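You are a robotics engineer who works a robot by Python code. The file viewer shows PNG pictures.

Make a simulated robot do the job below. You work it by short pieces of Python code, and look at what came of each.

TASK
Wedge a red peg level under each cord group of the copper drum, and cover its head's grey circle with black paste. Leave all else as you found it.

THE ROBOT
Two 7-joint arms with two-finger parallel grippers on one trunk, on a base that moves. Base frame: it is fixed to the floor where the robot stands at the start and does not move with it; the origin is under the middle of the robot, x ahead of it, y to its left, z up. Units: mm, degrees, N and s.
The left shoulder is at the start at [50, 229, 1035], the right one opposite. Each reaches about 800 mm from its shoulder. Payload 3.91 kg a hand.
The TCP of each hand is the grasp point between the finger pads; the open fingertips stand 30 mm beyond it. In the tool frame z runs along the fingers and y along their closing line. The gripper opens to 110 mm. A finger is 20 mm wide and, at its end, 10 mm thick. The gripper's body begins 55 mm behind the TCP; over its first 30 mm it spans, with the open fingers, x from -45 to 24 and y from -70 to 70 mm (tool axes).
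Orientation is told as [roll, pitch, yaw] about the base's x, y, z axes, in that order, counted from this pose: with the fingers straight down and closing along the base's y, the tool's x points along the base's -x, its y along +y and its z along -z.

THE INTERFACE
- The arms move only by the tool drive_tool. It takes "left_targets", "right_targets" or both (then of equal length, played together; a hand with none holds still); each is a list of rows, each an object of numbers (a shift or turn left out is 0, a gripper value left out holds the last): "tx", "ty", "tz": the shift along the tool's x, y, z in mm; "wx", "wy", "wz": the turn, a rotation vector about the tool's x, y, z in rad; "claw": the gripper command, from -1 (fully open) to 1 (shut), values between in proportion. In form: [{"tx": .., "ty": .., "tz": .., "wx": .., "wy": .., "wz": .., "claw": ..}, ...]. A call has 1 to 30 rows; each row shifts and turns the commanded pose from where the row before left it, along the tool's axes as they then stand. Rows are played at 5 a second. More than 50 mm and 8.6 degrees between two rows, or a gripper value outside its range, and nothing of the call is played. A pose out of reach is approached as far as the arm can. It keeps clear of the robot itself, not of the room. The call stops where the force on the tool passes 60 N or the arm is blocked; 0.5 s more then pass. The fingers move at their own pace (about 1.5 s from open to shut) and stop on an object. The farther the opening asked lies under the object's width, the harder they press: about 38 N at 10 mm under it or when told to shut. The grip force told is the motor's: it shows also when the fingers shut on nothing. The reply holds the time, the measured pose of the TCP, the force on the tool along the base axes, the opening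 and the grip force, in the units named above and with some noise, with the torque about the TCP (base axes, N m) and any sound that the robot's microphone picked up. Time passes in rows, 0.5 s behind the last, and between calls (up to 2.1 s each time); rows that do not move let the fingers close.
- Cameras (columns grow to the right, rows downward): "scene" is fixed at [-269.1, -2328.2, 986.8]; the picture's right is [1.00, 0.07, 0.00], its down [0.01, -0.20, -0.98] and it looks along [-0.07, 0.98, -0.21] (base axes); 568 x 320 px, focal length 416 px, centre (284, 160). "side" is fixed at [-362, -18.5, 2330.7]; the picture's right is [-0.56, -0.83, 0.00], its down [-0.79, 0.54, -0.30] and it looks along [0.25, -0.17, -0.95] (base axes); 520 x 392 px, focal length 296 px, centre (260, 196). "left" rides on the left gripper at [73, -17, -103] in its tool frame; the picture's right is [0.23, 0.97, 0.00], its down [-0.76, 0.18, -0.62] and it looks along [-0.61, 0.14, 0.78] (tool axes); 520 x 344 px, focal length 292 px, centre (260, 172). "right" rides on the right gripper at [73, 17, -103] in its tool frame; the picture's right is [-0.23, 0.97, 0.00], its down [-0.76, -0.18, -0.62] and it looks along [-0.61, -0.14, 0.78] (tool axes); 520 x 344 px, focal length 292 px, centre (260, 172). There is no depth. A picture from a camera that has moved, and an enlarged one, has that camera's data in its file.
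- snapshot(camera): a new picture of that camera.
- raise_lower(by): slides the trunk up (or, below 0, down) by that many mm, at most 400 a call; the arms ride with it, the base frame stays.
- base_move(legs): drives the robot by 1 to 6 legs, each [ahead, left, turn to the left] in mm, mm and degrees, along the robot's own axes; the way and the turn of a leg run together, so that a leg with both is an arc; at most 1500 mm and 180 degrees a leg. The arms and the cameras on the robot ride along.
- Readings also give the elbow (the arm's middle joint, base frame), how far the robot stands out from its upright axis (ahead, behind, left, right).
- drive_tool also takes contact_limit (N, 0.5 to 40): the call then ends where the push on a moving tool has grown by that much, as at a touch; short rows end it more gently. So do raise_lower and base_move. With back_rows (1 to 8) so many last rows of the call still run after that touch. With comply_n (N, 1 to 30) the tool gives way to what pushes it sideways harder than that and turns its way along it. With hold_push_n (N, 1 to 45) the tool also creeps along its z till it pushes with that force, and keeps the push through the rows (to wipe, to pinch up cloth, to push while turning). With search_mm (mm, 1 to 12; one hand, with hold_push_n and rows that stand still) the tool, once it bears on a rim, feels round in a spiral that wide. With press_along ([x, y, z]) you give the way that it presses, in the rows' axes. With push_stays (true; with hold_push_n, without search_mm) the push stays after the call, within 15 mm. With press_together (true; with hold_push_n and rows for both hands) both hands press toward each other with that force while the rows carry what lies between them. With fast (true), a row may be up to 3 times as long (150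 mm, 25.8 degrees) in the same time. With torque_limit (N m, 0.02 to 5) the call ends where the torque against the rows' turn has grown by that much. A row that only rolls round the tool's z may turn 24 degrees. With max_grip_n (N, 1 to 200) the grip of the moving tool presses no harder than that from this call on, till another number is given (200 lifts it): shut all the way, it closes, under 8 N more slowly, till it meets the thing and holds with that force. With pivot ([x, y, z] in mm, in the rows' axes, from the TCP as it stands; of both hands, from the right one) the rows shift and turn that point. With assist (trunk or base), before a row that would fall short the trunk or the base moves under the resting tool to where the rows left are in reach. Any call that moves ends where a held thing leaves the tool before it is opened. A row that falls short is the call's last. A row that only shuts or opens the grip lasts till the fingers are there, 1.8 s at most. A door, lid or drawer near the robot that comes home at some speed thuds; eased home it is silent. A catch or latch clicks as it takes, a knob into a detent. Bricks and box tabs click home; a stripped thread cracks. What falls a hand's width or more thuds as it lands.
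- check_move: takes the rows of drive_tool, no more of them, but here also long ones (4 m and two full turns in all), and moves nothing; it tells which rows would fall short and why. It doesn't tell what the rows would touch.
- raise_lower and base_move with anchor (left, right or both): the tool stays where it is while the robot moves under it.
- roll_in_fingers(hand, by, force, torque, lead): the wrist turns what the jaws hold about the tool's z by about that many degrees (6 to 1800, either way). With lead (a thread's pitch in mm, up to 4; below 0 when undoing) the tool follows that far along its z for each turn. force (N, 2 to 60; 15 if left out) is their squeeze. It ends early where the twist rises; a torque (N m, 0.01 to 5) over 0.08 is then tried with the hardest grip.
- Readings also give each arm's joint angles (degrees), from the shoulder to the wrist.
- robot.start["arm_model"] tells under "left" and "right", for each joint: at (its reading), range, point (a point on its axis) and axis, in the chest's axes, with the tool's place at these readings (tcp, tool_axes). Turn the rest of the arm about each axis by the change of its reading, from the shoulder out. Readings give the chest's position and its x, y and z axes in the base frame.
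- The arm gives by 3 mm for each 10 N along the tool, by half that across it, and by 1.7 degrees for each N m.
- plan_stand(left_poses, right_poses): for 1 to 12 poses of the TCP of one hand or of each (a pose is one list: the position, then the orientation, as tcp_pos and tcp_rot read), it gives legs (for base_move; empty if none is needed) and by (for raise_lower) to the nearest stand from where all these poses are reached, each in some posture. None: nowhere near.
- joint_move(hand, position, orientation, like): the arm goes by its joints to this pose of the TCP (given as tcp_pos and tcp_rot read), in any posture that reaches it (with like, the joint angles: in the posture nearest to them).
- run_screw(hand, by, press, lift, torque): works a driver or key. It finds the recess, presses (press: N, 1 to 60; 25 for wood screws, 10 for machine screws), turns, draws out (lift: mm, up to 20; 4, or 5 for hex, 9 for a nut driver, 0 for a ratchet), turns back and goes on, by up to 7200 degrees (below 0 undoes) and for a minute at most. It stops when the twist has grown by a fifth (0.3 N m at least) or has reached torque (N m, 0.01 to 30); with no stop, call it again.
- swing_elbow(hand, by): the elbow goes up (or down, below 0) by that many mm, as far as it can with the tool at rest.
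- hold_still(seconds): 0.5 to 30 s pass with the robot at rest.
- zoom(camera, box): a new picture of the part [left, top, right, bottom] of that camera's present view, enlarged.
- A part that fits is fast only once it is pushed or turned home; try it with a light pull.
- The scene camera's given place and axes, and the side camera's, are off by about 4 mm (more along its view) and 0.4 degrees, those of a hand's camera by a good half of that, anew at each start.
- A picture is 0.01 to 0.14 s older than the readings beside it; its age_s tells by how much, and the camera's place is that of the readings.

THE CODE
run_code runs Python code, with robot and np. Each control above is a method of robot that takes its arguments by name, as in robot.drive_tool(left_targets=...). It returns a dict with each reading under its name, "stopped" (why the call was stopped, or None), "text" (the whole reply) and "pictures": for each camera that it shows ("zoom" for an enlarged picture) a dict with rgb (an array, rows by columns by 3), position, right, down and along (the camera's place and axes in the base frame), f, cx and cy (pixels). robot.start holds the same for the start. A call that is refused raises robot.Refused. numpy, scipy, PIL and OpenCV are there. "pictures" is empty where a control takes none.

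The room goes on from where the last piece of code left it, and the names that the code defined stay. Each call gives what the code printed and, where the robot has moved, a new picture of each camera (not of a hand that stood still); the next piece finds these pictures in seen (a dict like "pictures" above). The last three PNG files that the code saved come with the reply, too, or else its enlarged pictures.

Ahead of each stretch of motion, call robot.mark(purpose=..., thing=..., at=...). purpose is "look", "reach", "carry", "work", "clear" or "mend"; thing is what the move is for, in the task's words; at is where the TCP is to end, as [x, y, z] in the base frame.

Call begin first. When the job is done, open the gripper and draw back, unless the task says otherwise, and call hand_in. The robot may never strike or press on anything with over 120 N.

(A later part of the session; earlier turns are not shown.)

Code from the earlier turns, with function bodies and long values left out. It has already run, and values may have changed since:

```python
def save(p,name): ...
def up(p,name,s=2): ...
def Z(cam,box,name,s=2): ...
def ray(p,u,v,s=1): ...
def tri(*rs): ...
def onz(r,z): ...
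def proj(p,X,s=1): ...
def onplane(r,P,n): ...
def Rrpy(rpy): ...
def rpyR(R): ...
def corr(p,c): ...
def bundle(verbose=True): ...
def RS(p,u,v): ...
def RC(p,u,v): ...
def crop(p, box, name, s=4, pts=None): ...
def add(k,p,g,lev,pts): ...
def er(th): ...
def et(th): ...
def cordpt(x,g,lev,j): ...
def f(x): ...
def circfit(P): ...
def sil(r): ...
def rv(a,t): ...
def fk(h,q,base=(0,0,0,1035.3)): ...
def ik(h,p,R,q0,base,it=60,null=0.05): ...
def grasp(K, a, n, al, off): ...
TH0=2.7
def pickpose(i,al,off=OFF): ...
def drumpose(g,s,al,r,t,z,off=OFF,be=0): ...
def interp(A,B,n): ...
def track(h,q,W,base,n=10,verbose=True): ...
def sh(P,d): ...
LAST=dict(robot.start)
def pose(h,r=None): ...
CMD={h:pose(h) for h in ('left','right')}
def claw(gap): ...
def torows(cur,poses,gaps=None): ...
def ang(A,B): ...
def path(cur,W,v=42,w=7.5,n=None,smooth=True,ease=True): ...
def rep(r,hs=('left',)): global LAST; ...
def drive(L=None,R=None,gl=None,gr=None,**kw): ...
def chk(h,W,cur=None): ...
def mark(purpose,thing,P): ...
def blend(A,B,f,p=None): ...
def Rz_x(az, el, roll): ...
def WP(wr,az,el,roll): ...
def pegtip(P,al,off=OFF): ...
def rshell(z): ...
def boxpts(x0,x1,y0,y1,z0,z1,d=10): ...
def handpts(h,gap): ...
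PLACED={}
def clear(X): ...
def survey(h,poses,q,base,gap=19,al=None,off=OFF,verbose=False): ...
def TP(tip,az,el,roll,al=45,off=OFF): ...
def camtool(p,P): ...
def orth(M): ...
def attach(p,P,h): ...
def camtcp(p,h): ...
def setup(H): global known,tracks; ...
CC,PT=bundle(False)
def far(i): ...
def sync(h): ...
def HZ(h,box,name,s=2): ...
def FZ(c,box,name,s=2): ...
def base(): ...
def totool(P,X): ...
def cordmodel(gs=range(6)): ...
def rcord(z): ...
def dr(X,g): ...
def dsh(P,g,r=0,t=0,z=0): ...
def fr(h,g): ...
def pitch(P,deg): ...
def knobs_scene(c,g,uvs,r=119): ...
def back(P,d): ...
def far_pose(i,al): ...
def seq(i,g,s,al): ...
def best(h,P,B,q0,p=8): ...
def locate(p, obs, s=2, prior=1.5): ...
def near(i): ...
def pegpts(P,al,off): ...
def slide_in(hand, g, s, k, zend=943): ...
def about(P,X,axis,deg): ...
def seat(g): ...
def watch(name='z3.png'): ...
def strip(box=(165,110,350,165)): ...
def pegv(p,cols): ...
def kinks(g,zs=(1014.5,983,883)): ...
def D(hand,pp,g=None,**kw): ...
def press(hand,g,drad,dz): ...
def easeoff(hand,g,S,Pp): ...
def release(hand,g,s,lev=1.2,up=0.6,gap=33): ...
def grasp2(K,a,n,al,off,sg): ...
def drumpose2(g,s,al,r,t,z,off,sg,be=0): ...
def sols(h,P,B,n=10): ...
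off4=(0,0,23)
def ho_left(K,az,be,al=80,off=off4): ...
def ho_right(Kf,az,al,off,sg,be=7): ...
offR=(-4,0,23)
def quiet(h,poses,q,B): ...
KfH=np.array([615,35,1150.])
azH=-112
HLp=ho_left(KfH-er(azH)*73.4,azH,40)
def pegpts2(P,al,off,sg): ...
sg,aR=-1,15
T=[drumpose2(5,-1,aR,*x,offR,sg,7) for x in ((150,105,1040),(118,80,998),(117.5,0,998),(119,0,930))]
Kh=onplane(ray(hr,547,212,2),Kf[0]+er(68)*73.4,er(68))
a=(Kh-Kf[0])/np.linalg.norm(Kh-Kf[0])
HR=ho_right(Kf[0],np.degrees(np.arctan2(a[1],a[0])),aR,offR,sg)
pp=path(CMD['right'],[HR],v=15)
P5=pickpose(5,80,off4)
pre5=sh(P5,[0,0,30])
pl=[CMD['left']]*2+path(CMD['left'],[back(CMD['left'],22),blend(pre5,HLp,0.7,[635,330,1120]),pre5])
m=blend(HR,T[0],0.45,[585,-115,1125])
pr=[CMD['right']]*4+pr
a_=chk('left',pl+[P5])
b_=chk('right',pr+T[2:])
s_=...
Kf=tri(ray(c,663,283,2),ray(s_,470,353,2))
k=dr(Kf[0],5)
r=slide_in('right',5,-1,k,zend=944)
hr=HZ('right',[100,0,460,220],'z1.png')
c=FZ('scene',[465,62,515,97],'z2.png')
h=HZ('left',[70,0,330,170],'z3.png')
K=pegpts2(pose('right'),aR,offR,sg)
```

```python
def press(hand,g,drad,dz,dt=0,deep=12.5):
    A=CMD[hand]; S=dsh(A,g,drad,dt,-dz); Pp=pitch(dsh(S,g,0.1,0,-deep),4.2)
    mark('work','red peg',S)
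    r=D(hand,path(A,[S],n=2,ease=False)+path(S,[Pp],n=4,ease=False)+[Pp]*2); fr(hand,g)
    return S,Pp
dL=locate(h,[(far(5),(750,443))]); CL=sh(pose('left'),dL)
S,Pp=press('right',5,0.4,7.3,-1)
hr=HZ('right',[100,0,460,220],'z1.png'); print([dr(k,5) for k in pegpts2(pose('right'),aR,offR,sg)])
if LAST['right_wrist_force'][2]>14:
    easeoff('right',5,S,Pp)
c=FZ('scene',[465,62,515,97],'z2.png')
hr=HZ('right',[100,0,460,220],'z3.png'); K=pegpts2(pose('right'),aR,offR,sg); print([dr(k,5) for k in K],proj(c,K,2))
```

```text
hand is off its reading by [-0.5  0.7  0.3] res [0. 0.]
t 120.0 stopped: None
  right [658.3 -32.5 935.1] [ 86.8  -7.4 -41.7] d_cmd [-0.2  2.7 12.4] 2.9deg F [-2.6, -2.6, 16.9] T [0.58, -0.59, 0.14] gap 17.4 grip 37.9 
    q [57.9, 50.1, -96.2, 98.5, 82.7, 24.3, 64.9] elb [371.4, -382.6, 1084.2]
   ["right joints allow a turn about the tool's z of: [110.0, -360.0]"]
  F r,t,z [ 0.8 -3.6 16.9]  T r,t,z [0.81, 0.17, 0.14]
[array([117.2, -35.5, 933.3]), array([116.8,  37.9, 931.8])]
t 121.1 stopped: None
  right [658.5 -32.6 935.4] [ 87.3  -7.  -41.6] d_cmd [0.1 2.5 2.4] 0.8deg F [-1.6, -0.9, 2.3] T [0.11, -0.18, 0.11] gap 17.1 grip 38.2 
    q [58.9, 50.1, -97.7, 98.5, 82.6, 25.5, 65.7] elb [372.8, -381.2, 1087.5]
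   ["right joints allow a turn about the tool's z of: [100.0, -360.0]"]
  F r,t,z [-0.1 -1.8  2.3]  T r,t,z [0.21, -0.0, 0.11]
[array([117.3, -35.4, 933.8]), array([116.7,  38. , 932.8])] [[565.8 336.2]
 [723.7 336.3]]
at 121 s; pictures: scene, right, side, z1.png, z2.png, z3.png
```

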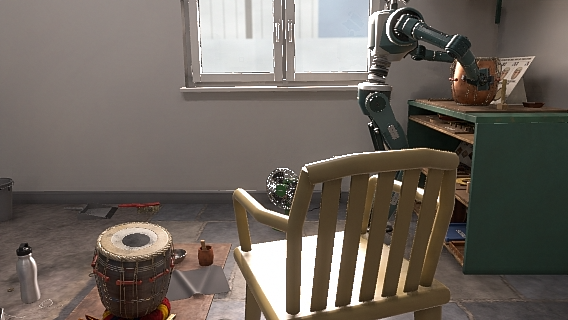

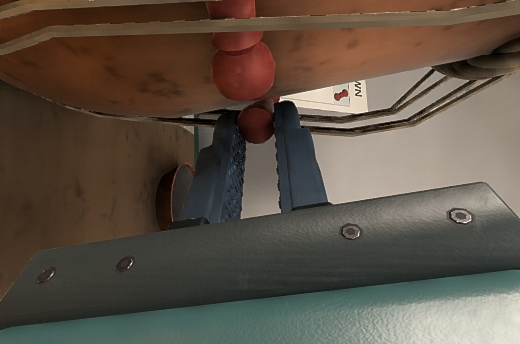

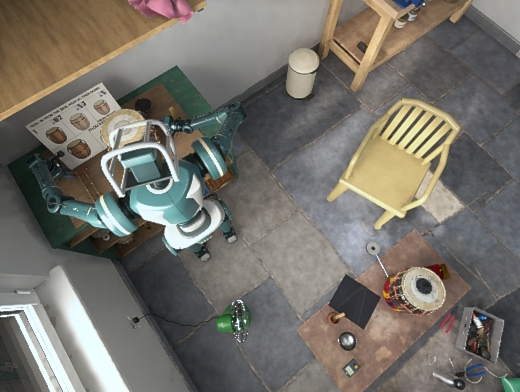

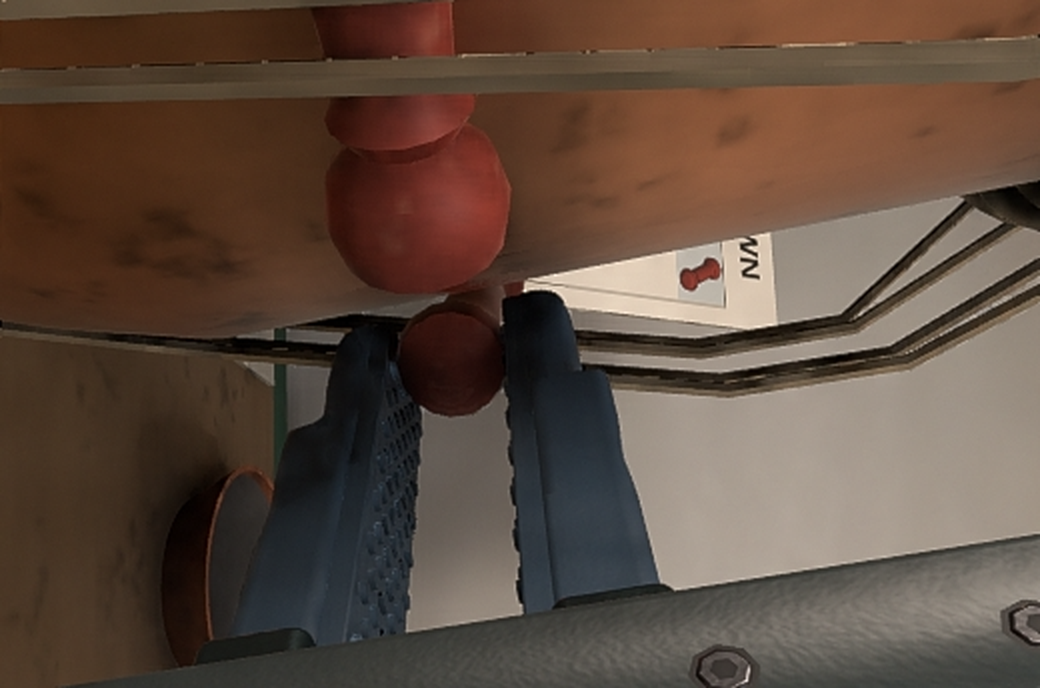

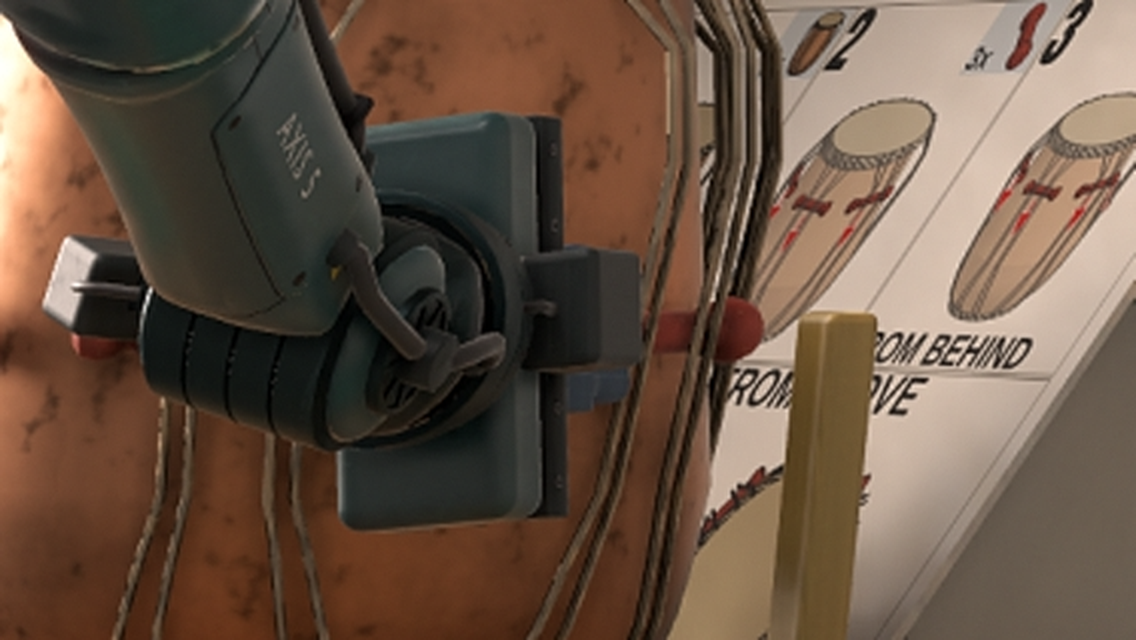

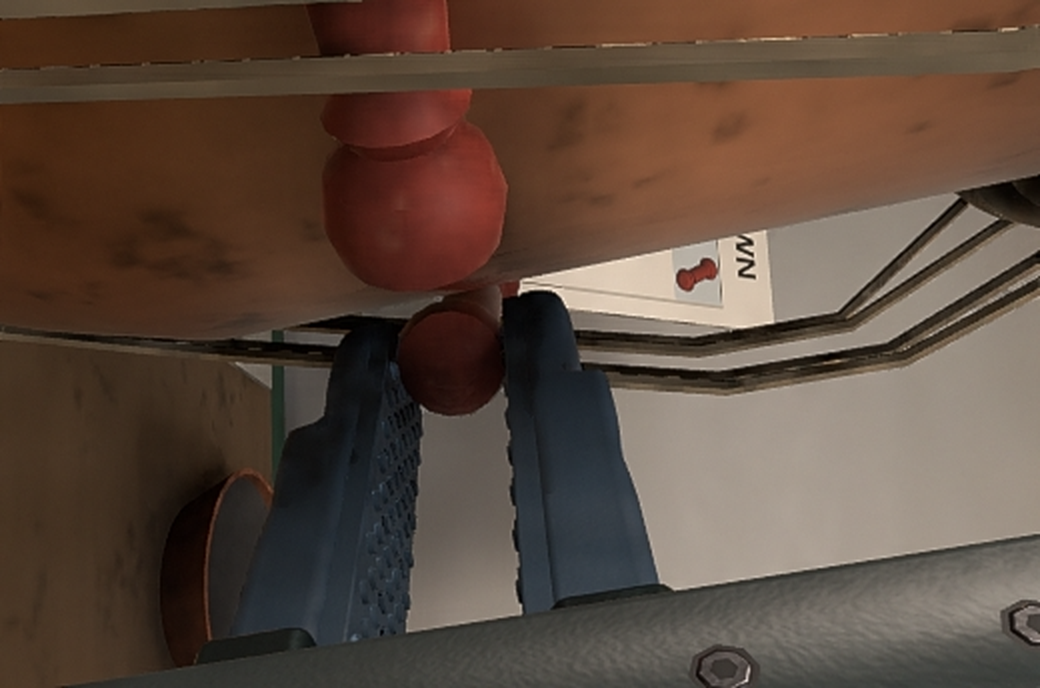

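```python
A=CMD['right']; Lv=about(dsh(A,5,0,-0.4,0.4),seat(5),er(TH0+300),-0.8)
CMD['left']=CL; pl=path(CL,[P5],n=4)
mark('clear','red peg',back(Lv,28))
pr=[Lv,Lv,Lv]+path(Lv,[dsh(back(Lv,28),5,3)],v=18)
r=drive(L=pl+[P5]*(len(pr)-3),R=pr,gr=[None,33],gl=[None]*5+[0]); PLACED[5]=935
hg=corr(attach(Z('left',[170,0,370,170],'z1.png'),P5,'left'),CC['left']); c=FZ('scene',[465,62,515,97],'z2.png')
print(proj(hg,far(5),2))
aR=18; HR=ho_right(KfH,azH+180,aR,offR,sg)
pr=path(CMD['right'],[T[0],m,back(HR,32)],v=30)
q=survey('right',pr,LAST['right_joint angles'],base(),33); q=ik('right',*HR,q,base())[0]; print(q)
for Bn in ((170,10,30,1199.5),(175,-30,28,1199.5),(180,0,35,1199.5)):
    qq=q
    for f_ in np.linspace(0,1,10): qq=ik('right',*HR,qq,np.array(base())*(1-f_)+np.array(Bn)*f_)[0]
    print(Bn,qq)
    T0=[drumpose2(0,-1,aR,*x,offR,sg,10) for x in ((145,100,1045),(118,80,998),(117.5,0,998),(119,0,925))]
    m0=blend(HR,T0[0],0.6,[760,-30,1140])
    qq=survey('right',path(HR,[m0]+T0[:2],v=26),qq,Bn,18,aR*sg,(4,0,23)); print(qq)
    qq=survey('right',path(T0[1],T0[2:]+[back(T0[3],28)],v=10,smooth=False),qq,Bn,18); print(qq,fk('right',qq,Bn)[2][3])
```

```text
t 122.7 stopped: None
  left [709.5 489.6 832. ] [ 0.2 10.2 93.1] d_cmd [-0.2 -1.5 -1.4] 0.5deg F [0.8, -0.5, -0.7] T [0.05, 0.0, -0.04] gap 17.5 grip 37.9 
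    q [61.5, 38.0, -60.5, 35.9, 78.4, -79.3, 85.4] elb [418.5, 478.7, 1088.1]
  right [641.1 -57.  935.7] [ 86.2  -6.7 -41.9] d_cmd [ 0.2  1.5 -0.5] 0.3deg F [0.7, 0.1, -0.6] T [0.03, 0.01, 0.01] gap 33.4 grip 0.0 
    q [58.3, 55.6, -98.0, 103.0, 81.6, 25.3, 66.2] elb [352.5, -404.5, 1099.8]
   ["left joints allow a turn about the tool's z of: [250.0, -80.0]", "right joints allow a turn about the tool's z of: [100.0, -360.0]"]
[[467.7 525.7]]
n 12 ikerr 0 near: [('fing-shell', 35, 0), ('fing-peg', 29, 0)] 
  qmin [  59.   56. -111.  102.   11.   19.   67.] qmax [101.  80. -95. 124.  81.  42. 157.]
[  99.8   51.3 -110.3  102.2   18.    37.5  153.7]
(170, 10, 30, 1199.5) [ 105.9   98.  -114.1  133.1   -1.1   20.1  165.9]
n 13 ikerr 0 near: [('fing-cord', 26, 12), ('peg-shell', 12, 12), ('peg-cord', 18, 12)] 
  qmin [  77.   60. -112.   54.    0.   25.  141.] qmax [ 104.   96. -109.  128.   12.   87.  165.]
[  77.2   61.1 -109.7   60.8   11.5   81.8  140.8]
n 20 ikerr 0 near: [('body-cord', 32, 15), ('body-peg', 31, 15), ('body-spat', 38, 19), ('fing-shell', 2, 15), ('fing-cord', 6, 14), ('fing-peg', 23, 19), ('fore-spat', 35, 16)] 
  qmin [  66.   46. -109.   44.   11.   73.  136.] qmax [  77.   61. -103.   63.   13.   83.  142.]
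[  65.6   46.6 -103.4   44.3   11.9   83.4  136.9] [ 611.3 -244.3 1101.7]
(175, -30, 28, 1199.5) [ 104.8   85.4 -114.6  132.6   23.1   12.   143.4]
n 13 ikerr 0 near: [('fing-cord', 26, 12), ('peg-shell', 12, 12), ('peg-cord', 18, 12)] 
  qmin [  80.   53. -118.   55.   11.   17.  140.] qmax [ 108.   85. -113.  128.   16.   83.  157.]
[  80.    54.1 -113.2   61.    14.6   77.4  140.3]
n 20 ikerr 0 near: [('body-cord', 32, 15), ('body-peg', 31, 15), ('body-spat', 38, 19), ('fing-shell', 2, 15), ('fing-cord', 6, 14), ('fing-peg', 23, 19), ('fore-spat', 36, 16)] 
  qmin [  67.   38. -113.   42.   13.   70.  137.] qmax [  80.   54. -105.   61.   14.   80.  142.]
[  67.4   39.2 -105.2   42.    13.2   80.3  137.8] [ 615.6 -260.3 1097.7]
(180, 0, 35, 1199.5) [  98.6  106.5 -107.3  138.1   -2.6   18.6  166.6]
n 13 ikerr 0 near: [('fing-cord', 26, 12), ('peg-shell', 12, 12), ('peg-cord', 18, 12)] 
  qmin [  72.   71. -104.   64.   -0.   23.  140.] qmax [ 95. 105. -98. 133.   9.  82. 165.]
[  72.4   70.9 -103.4   69.5    9.    77.7  140.3]
n 20 ikerr 0 near: [('body-cord', 32, 15), ('body-peg', 31, 15), ('body-spat', 38, 19), ('fing-shell', 2, 15), ('fing-cord', 6, 14), ('fing-peg', 23, 19)] 
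  qmin [  63.   56. -103.   56.    9.   68.  134.] qmax [  73.   70. -101.   71.   12.   78.  142.]
[  63.2   56.7 -100.8   55.6   12.    77.9  134.6] [ 629.9 -267.5 1111.9]
at 123 s; pictures: scene, right, left, side, z1.png, z2.png
```

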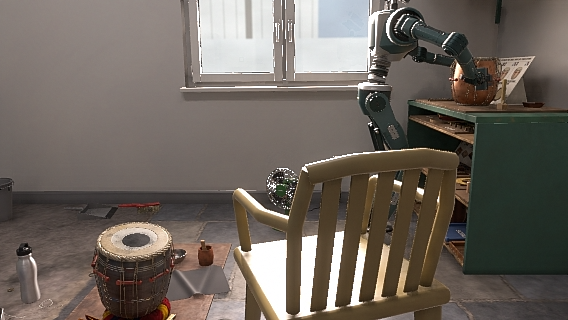

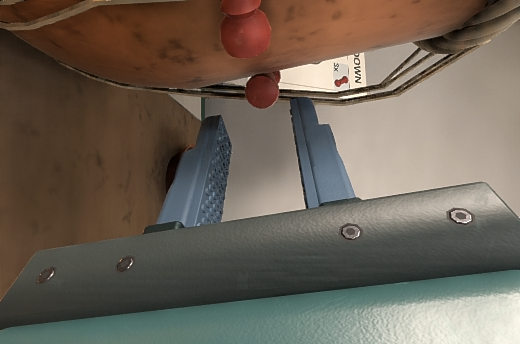

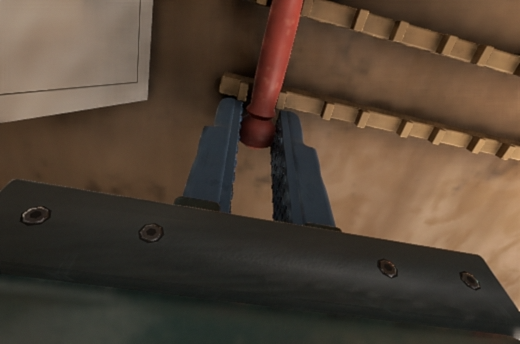

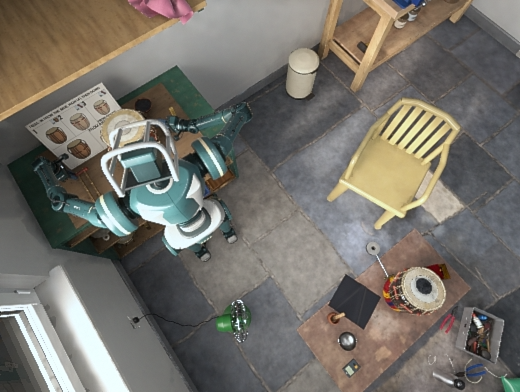

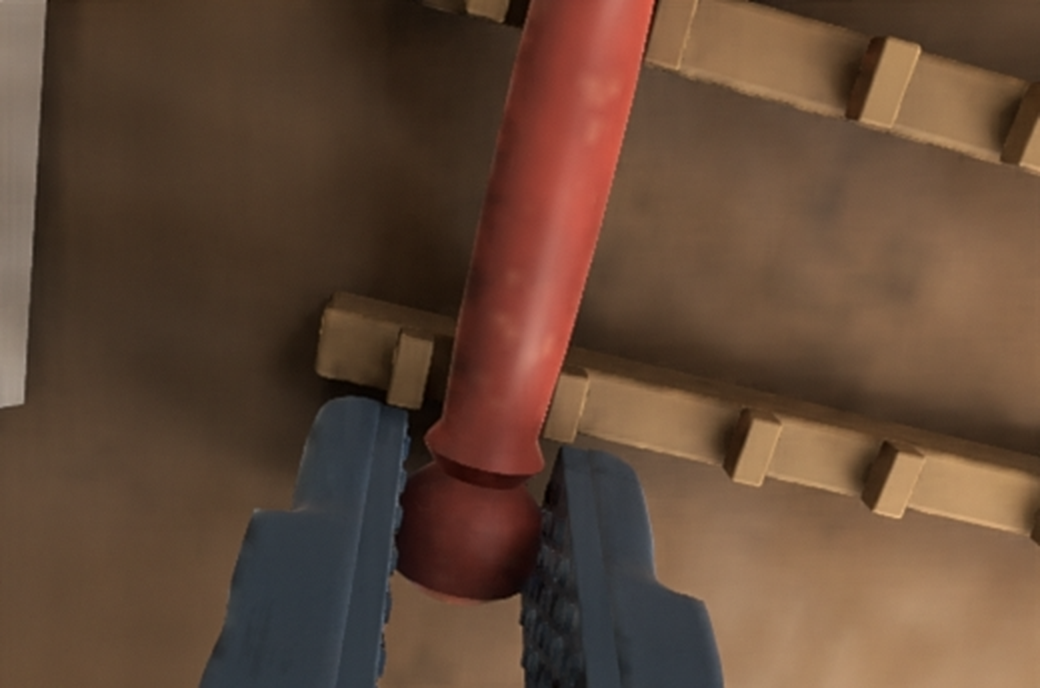

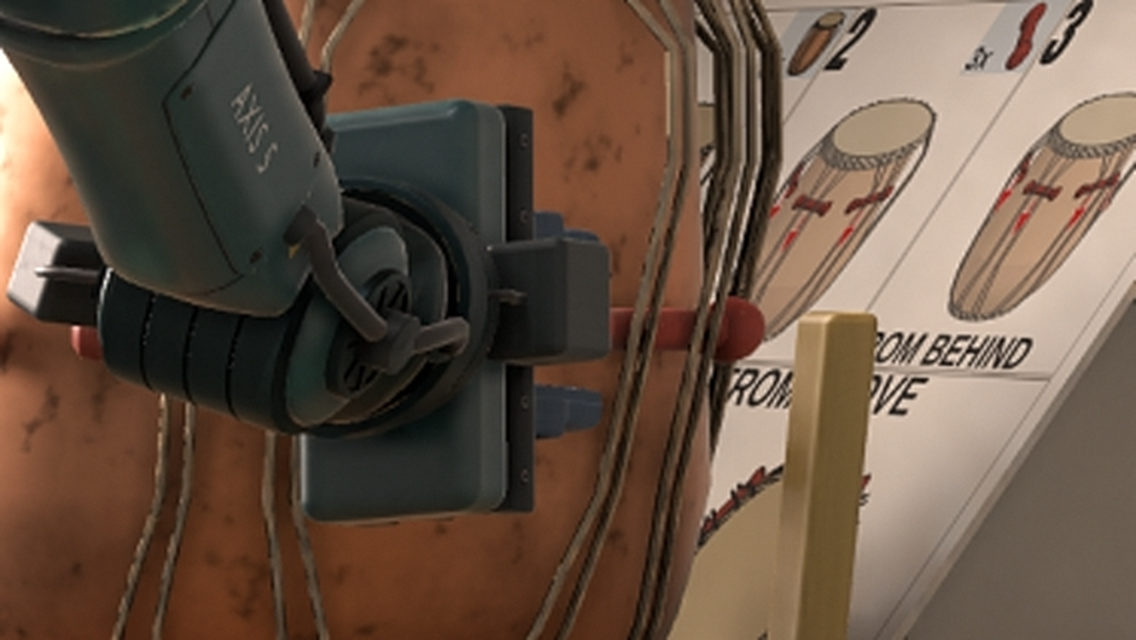

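```python
KfH=np.array([655,30,1150.]); azH=-112
HLp=ho_left(KfH-er(azH)*73.4,azH,40); lift=sh(P5,[0,0,45]); midL=blend(lift,HLp,0.7,[670,330,1110])
p2=path(P5,[sh(P5,[0,0,15]),lift,midL,HLp])
HR=ho_right(KfH,azH+180,aR,offR,sg)
pr=path(CMD['right'],[blend(CMD['right'],HR,0.05,[615,-88,1010]),blend(CMD['right'],HR,0.6,[630,-80,1125]),back(HR,32)],n=len(p2))
survey('left',p2,LAST['left_joint angles'],base(),18,80,off4); survey('right',pr,LAST['right_joint angles'],base(),33)
a_=chk('left',p2); b_=chk('right',pr+[HR])
if 'every row' in a_['text'] and 'every row' in b_['text']:
    mark('carry','red peg',HLp)
    r=drive(L=p2,R=pr)
    hr=HZ('right',[160,30,360,190],'z1.png'); c=FZ('scene',[455,62,505,97],'z2.png'); s_=FZ('side',[92,75,152,125],'z3.png')
    K=pegpts(pose('left'),80,off4); print(K,proj(hr,K,2),proj(s_,K,2))
    Pn=pose('right'); g_=LAST['right_finger_gap']/2+0.6; tips=np.array([[10,g_,30],[10,-g_,30],[-10,-g_,30]])@Pn[1].T+Pn[0]; print(proj(s_,tips,2))
```

```text
n 15 ikerr 0 near: [('fing-board', 32, 0), ('fing-rack', 3, 0), ('peg-board', 31, 0), ('peg-rack', 2, 0)] 
  qmin [ 63.  28. -61.  40.  68. -86.  88.] qmax [ 84.  58. -53. 104.  85. -81. 133.]
n 15 ikerr 0 near: [('body-spat', 38, 0), ('fing-shell', 29, 0), ('fing-peg', 22, 0)] 
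  qmin [  59.   49. -122.   91.   23.   18.   67.] qmax [107.  70. -96. 116.  81.  49. 151.]
every row is in reach
every row is in reach
t 126.3 stopped: None
  left [ 672.7  108.7 1167.1] [-40.3   8.   61.7] d_cmd [ 2.2  1.5 -0.3] 0.4deg F [-0.2, 0.7, 0.3] T [0.0, 0.03, 0.0] gap 17.5 grip 38.2 
    q [81.6, 27.6, -58.4, 101.8, 66.3, -83.2, 131.8] elb [472.7, 429.0, 1167.5]
  right [ 656.2  -24.3 1151. ] [87.6 -6.4 -3.8] d_cmd [ 1.2  0.8 -1.5] 0.3deg F [0.2, 0.6, -0.2] T [-0.02, -0.02, -0.02] gap 33.4 grip 0.1 
    q [108.7, 46.3, -124.6, 90.7, 28.1, 50.1, 148.5] elb [407.5, -371.1, 1256.4]
   ["left joints allow a turn about the tool's z of: [310.0, -70.0]", "right joints allow a turn about the tool's z of: [30.0, -360.0]"]
[[ 684.6   99.5 1149.7]
 [ 657.3   31.4 1150.2]] [[551.7 244. ]
 [526.6 291.6]] [[338.8 533.2]
 [587.9 484.9]]
[[656.1 438.8]
 [703.  496. ]
 [673.5 442.9]]
at 126 s; pictures: scene, right, left, side, z1.png, z2.png, z3.png
```

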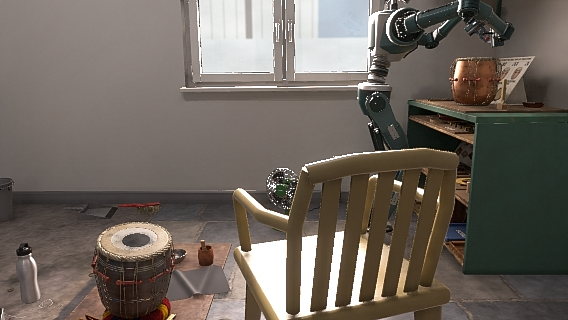

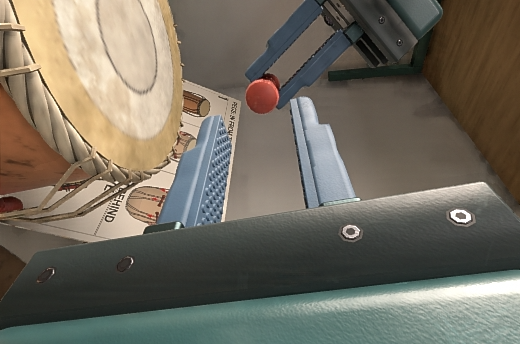

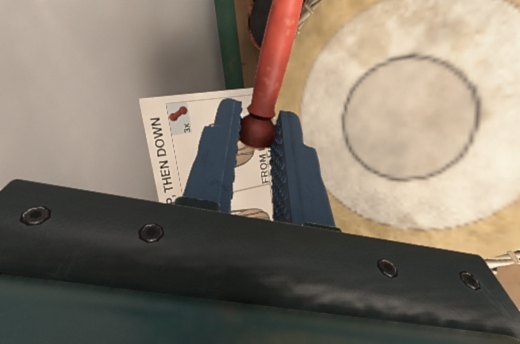

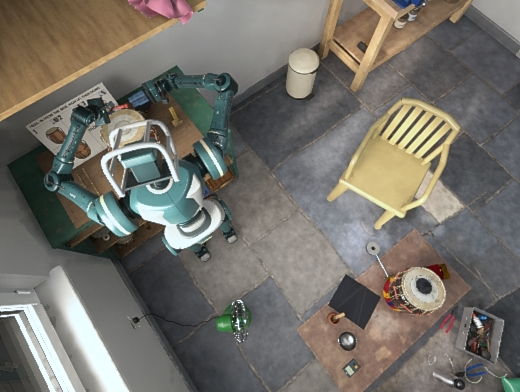

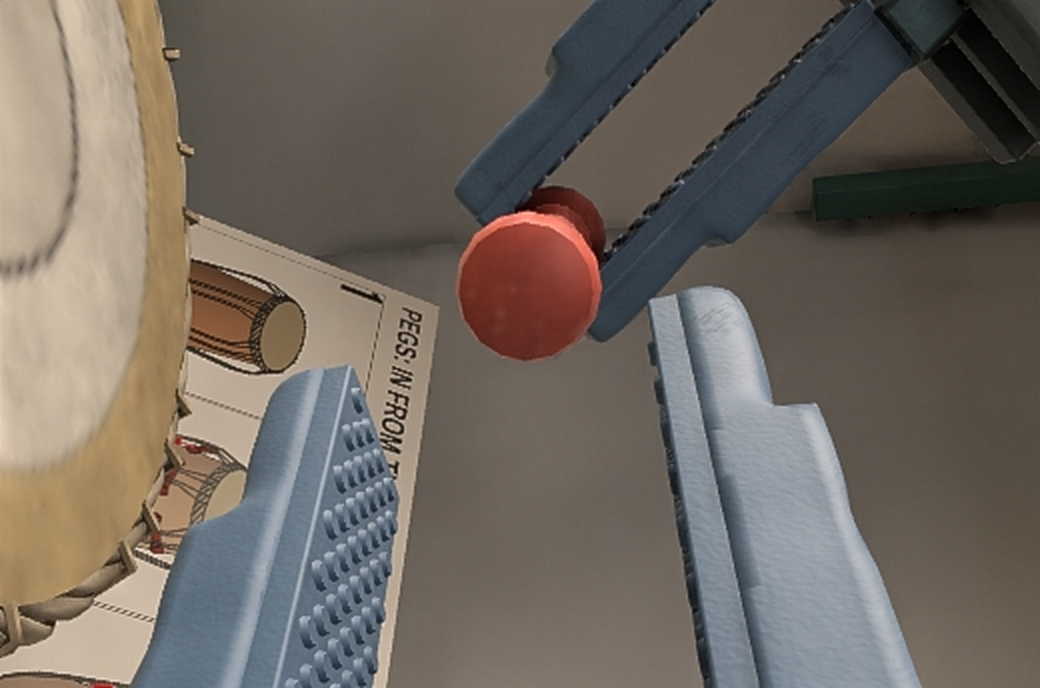

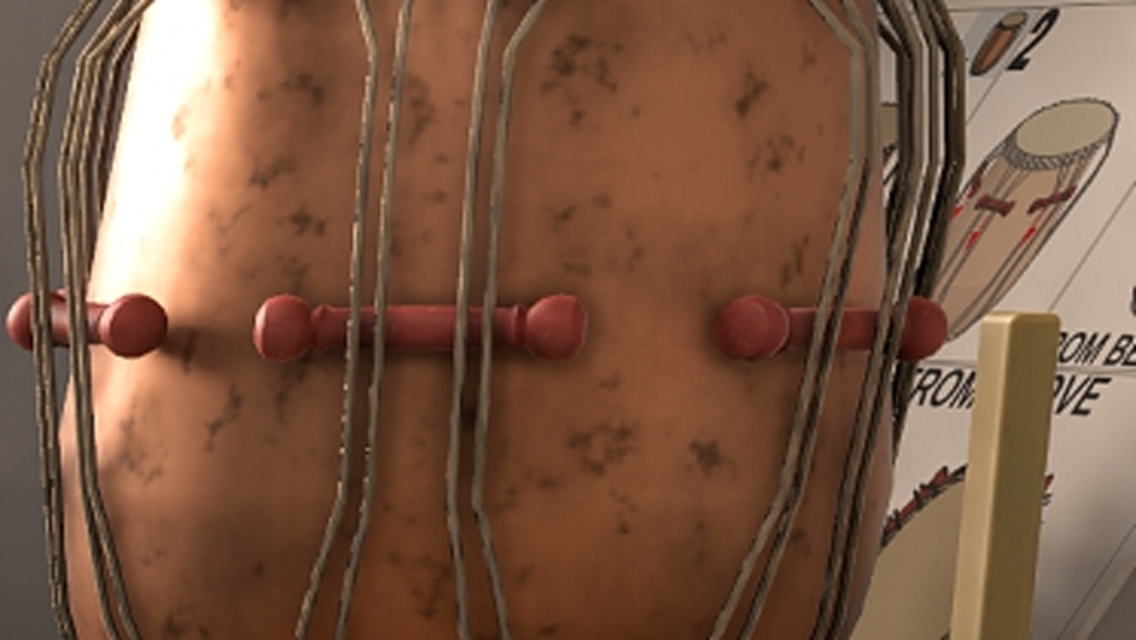

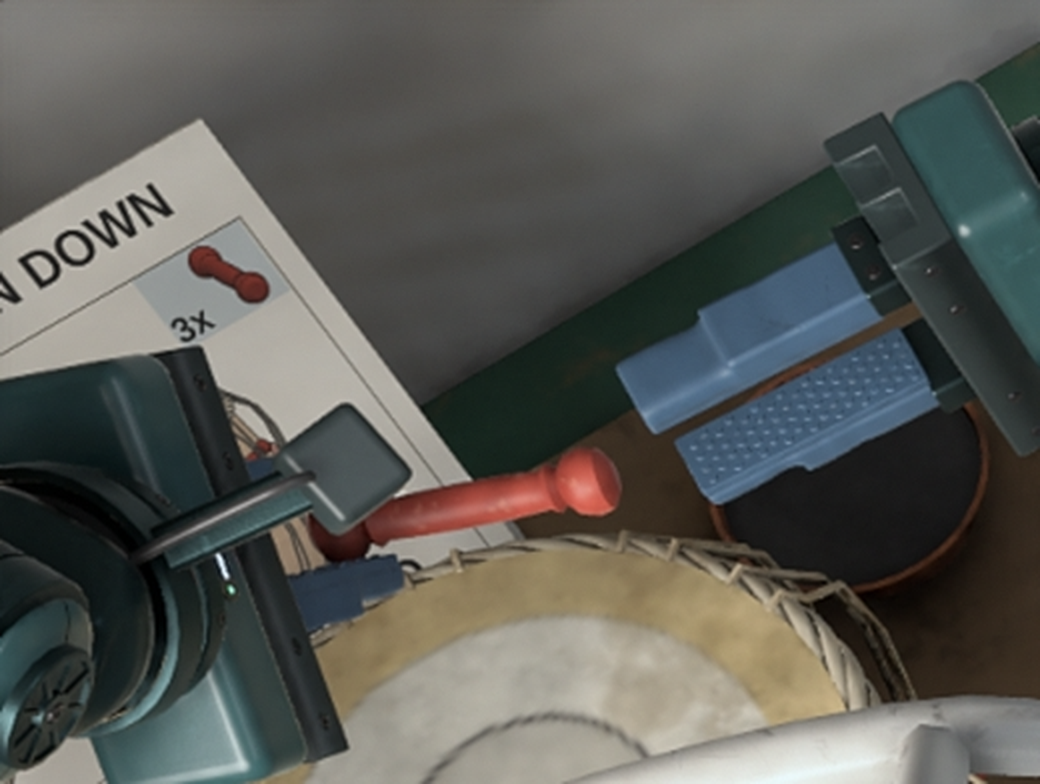

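```python
Kf=tri(ray(hr,530,286,2),ray(s_,587+1,481+4,2)); print(Kf)
Kh=onplane(ray(hr,554,236,2),Kf[0]+er(68)*73.4,er(68)); a=(Kh-Kf[0])/np.linalg.norm(Kh-Kf[0]); print(np.degrees(np.arctan2(a[1],a[0])),np.degrees(np.arcsin(a[2])))
l_head=corr(attach(seen['left'],pose('left'),'left'),CC['left'])
sync('right'); HR=ho_right(Kf[0],np.degrees(np.arctan2(a[1],a[0])),aR,offR,sg)
mark('reach','red peg',HR)
pp=path(CMD['right'],[HR],v=15); r=drive(R=pp+[HR],gr=[None]*len(pp)+[0]); rep(r,('left',))
hr=HZ('right',[160,30,360,190],'z1.png')
K=pegpts2(pose('right'),aR,offR,sg); print(proj(hr,K,2))
Bn=(170,0,30,1199.5)
T0=[drumpose2(0,-1,aR,*x,offR,sg,8) for x in ((145,100,1045),(118,80,998),(117.5,0,998),(119,0,925))]
m0=blend(HR,T0[0],0.3,[720,-20,1150])
restL=blend(CMD['left'],P5,0.2,[570,270,1170])
pl=[CMD['left']]*2+path(CMD['left'],[back(CMD['left'],22),restL]); pr=[HR]*4+path(HR,[m0],v=25)
q=survey('right',pr,LAST['right_joint angles'],base(),18); survey('left',pl,LAST['left_joint angles'],base(),33)
chk('left',pl); chk('right',pr)
for f_ in np.linspace(0,1,10): q=ik('right',*m0,q,np.array(base())*(1-f_)+np.array(Bn)*f_)[0]
print(q)
q=survey('right',path(m0,T0[:2],v=26),q,Bn,18,aR*sg,(4,0,23)); q=survey('right',path(T0[1],T0[2:]+[back(T0[3],28)],v=10,smooth=False),q,Bn,18); print(q)
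```

```text
(array([ 656.6,   31.4, 1150.8]), [0.11193406805211462, 0.11193406805213717])
68.76769330082027 -0.3736353232445313
t 128.4 stopped: None
  right [ 658.6    9.5 1153. ] [88.1 -6.9 -3.1] d_cmd [-0.7  1.3  0.9] 0.4deg F [-0.3, 0.1, -0.1] T [-0.03, 0.03, 0.04] gap 17.4 grip 37.8 
    q [106.7, 42.3, -122.0, 90.0, 29.8, 47.5, 147.2] elb [425.3, -355.3, 1258.4]
   ["right joints allow a turn about the tool's z of: [40.0, -360.0]"]
t 128.4 stopped: None
  left [ 672.7  108.9 1167.3] [-40.4   8.   61.5] d_cmd [ 2.2  1.7 -0.1] 0.4deg F [0.5, -0.6, 0.8] T [-0.02, 0.02, -0.01] gap 17.5 grip 38.1 
    q [81.6, 27.7, -58.3, 101.8, 66.3, -83.2, 131.8] elb [472.7, 429.0, 1167.5]
   ["right joints allow a turn about the tool's z of: [40.0, -360.0]"]
[[509.6 406.1]
 [543.8 316.2]]
n 8 ikerr 0 near: [] 
  qmin [ 101.   32. -122.   61.   25.   47.  148.] qmax [ 107.   43. -121.   90.   29.   70.  156.]
n 8 ikerr 0 near: [] 
  qmin [ 78.  27. -59. 102.  66. -90. 131.] qmax [ 84.  59. -48. 123.  88. -83. 136.]
every row is in reach
every row is in reach
[ 114.8   84.7 -124.2  103.6    6.4   45.9  161.6]
n 9 ikerr 0 near: [('fing-cord', 26, 8), ('peg-shell', 12, 8), ('peg-cord', 18, 8)] 
  qmin [  80.   58. -123.   55.    9.   51.  141.] qmax [ 111.   82. -115.   98.   16.   87.  159.]
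n 20 ikerr 0 near: [('body-cord', 34, 15), ('body-peg', 32, 15), ('body-spat', 39, 19), ('fing-shell', 3, 15), ('fing-cord', 6, 14), ('fing-peg', 24, 19), ('fore-spat', 35, 16)] 
  qmin [  66.   44. -114.   43.   14.   73.  138.] qmax [  80.   59. -105.   62.   15.   84.  143.]
[  66.2   44.9 -105.3   43.1   14.    83.5  138.3]
at 128 s; pictures: scene, right, side, z1.png
```

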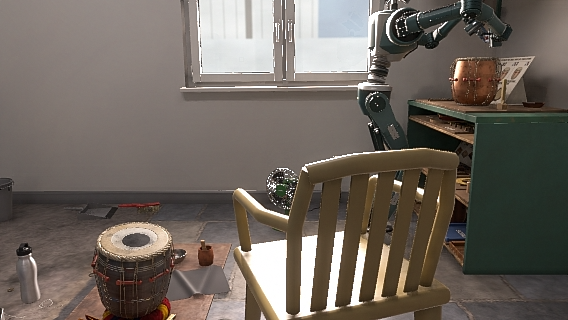

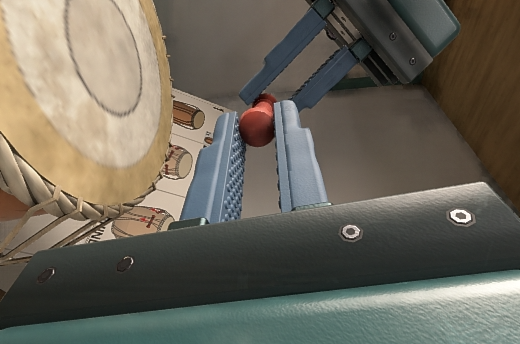

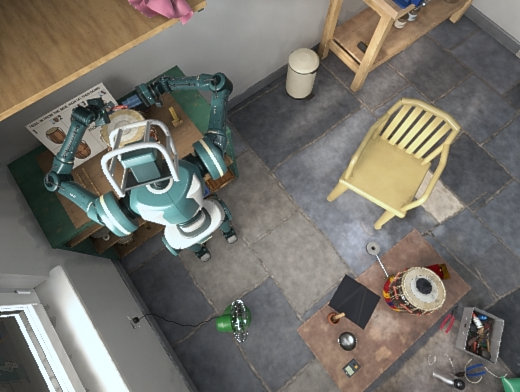

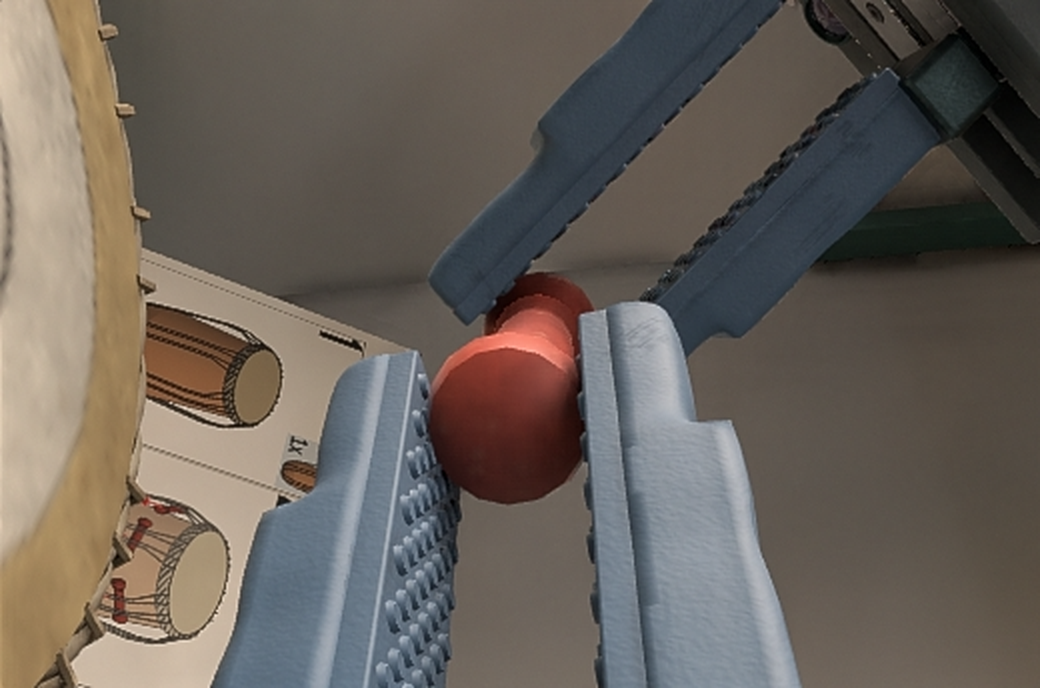

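```python
offR0=(-2.6,0,23)
T0=[drumpose2(0,-1,aR,*x,offR0,sg,7) for x in ((145,100,1045),(118,80,998),(117.5,0,998),(119,0,920))]
mark('carry','red peg',T0[1])
r=drive(L=pl,R=pr,gl=33)
if not r['stopped']:
    r=robot.base_move(legs=[[15,-75,30]],anchor='right'); rep(r,('right','left')); sync('left'); sync('right'); print(base())
    pp=path(CMD['right'],T0[:2],v=26)
    q=survey('right',pp,LAST['right_joint angles'],base(),18,aR*sg,(2.6,0,23)); q=survey('right',path(T0[1],T0[2:]+[back(T0[3],28)],v=10,smooth=False),q,base(),18); print(q)
    rr=chk('right',pp+T0[2:])
```

```text
t 130.9 stopped: None
  left [ 570.9  268.8 1172.3] [-32.5  10.1  67.4] d_cmd [ 0.9 -1.2  2.3] 0.3deg F [-0.2, -0.3, 0.1] T [-0.01, 0.0, 0.01] gap 33.1 grip 0.1 
    q [74.9, 58.6, -44.5, 123.0, 87.5, -90.3, 131.0] elb [361.0, 556.7, 1170.6]
  right [ 719.   -20.6 1151.3] [88.1 -7.5  4.1] d_cmd [-1.  -0.6  1.3] 0.6deg F [0.1, 0.2, -0.2] T [0.02, 0.01, 0.0] gap 17.4 grip 38.1 
    q [101.1, 31.5, -122.3, 61.1, 26.3, 70.8, 154.4] elb [460.2, -309.0, 1241.8]
   ["left joints allow a turn about the tool's z of: [300.0, -40.0]", "right joints allow a turn about the tool's z of: [20.0, -360.0]"]
t 137.8 stopped: stopped in leg 1: the robot was blocked (the scanner: something stands in the base's way); the commanded pose is now the measured one
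  right [ 718.7  -25.5 1150.8] [88.  -7.3  3.9] d_cmd [-1.3 -5.5  0.8] 0.4deg F [-0.2, -0.5, -0.3] T [0.0, -0.01, -0.01] gap 17.4 grip 38.2 
    q [119.7, 76.2, -132.6, 99.8, 14.9, 48.7, 155.0] elb [514.4, -407.8, 1228.0]
  left [ 470.8  374.6 1172.4] [-32.3  10.2  93. ] d_cmd [-99.2 104.6   2.4] 25.5deg F [0.6, 0.0, 0.4] T [0.0, 0.03, 0.0] gap 33.1 grip 0.2 
    q [75.2, 58.3, -44.6, 122.8, 87.6, -90.6, 131.0] elb [158.8, 540.7, 1169.4]
   ['stops so far: 1', "stopped in leg 1: the robot was blocked (the scanner: something stands in the base's way); the commanded pose is now the measured one"]
(166.9, 8.5, 25.8, 1199.8)
n 9 ikerr 0 near: [('fing-cord', 26, 8), ('peg-shell', 12, 8), ('peg-cord', 18, 8)] 
  qmin [  80.   50. -130.   47.   16.   54.  142.] qmax [ 115.   74. -117.   94.   20.   91.  154.]
n 20 ikerr 0 near: [('body-cord', 34, 15), ('body-peg', 30, 15), ('body-spat', 37, 19), ('fing-shell', 1, 15), ('fing-cord', 7, 15), ('fing-peg', 22, 19), ('fore-spat', 22, 16)] 
  qmin [  65.   35. -116.   31.   14.   76.  140.] qmax [  80.   51. -106.   55.   17.   90.  144.]
[  65.5   35.2 -105.6   30.9   13.7   89.6  141. ]
every row is in reach
at 138 s; pictures: scene, right, left, side
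```

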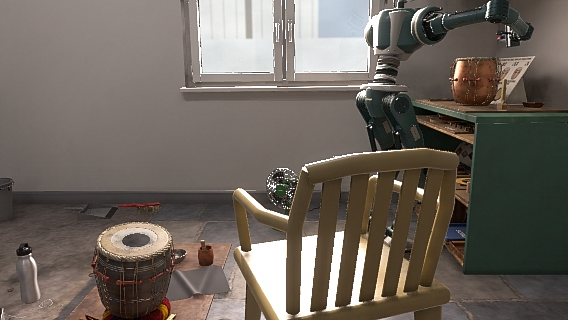

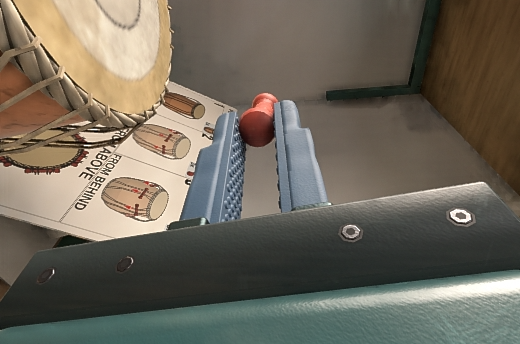

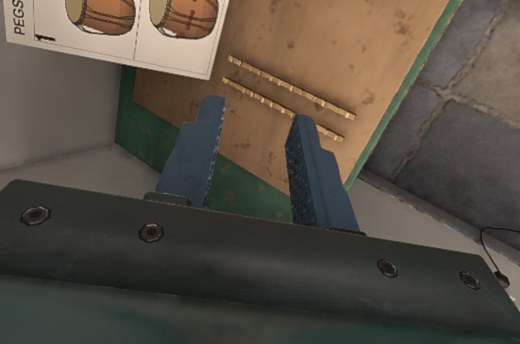

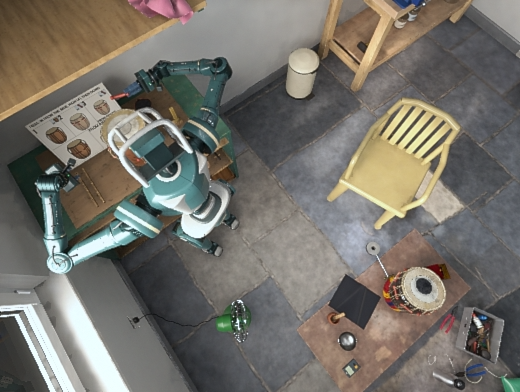

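```python
r=drive(R=pp)
hr=HZ('right',[130,0,390,190],'z1.png'); c=FZ('scene',[478,48,528,88],'z2.png'); s_=FZ('side',[112,80,182,135],'z3.png')
K=pegpts2(pose('right'),aR,offR0,sg); print([dr(k,0) for k in K],proj(hr,K,2),proj(c,K,2),proj(s_,K,2))
crop(hr,(0,0,1040,688),'z1.png',2,proj(hr,np.r_[kinks(5),kinks(0)],2))
```

```text
t 140.0 stopped: None
  right [770.9 -27.2 997.8] [87.8 -6.9 20.6] d_cmd [-0.3 -0.6 -1.4] 0.3deg F [-0.6, 0.2, 0.2] T [0.04, 0.04, 0.02] gap 17.4 grip 38.4 
    q [83.5, 50.3, -124.0, 54.3, 21.9, 85.6, 139.6] elb [599.5, -292.0, 1163.9]
   ["right joints allow a turn about the tool's z of: [40.0, -330.0]", 'stops so far: 1']
[array([ 117.8, -117.2,  996.6]), array([118.1, -43.8, 996.7])] [[513.6 459.6]
 [541.5 381.2]] [[650.1 323.5]
 [541.6 324.3]] [[369.6 367.9]
 [194.  472.3]]
at 140 s; pictures: scene, right, side, z2.png, z3.png, z1.png
```

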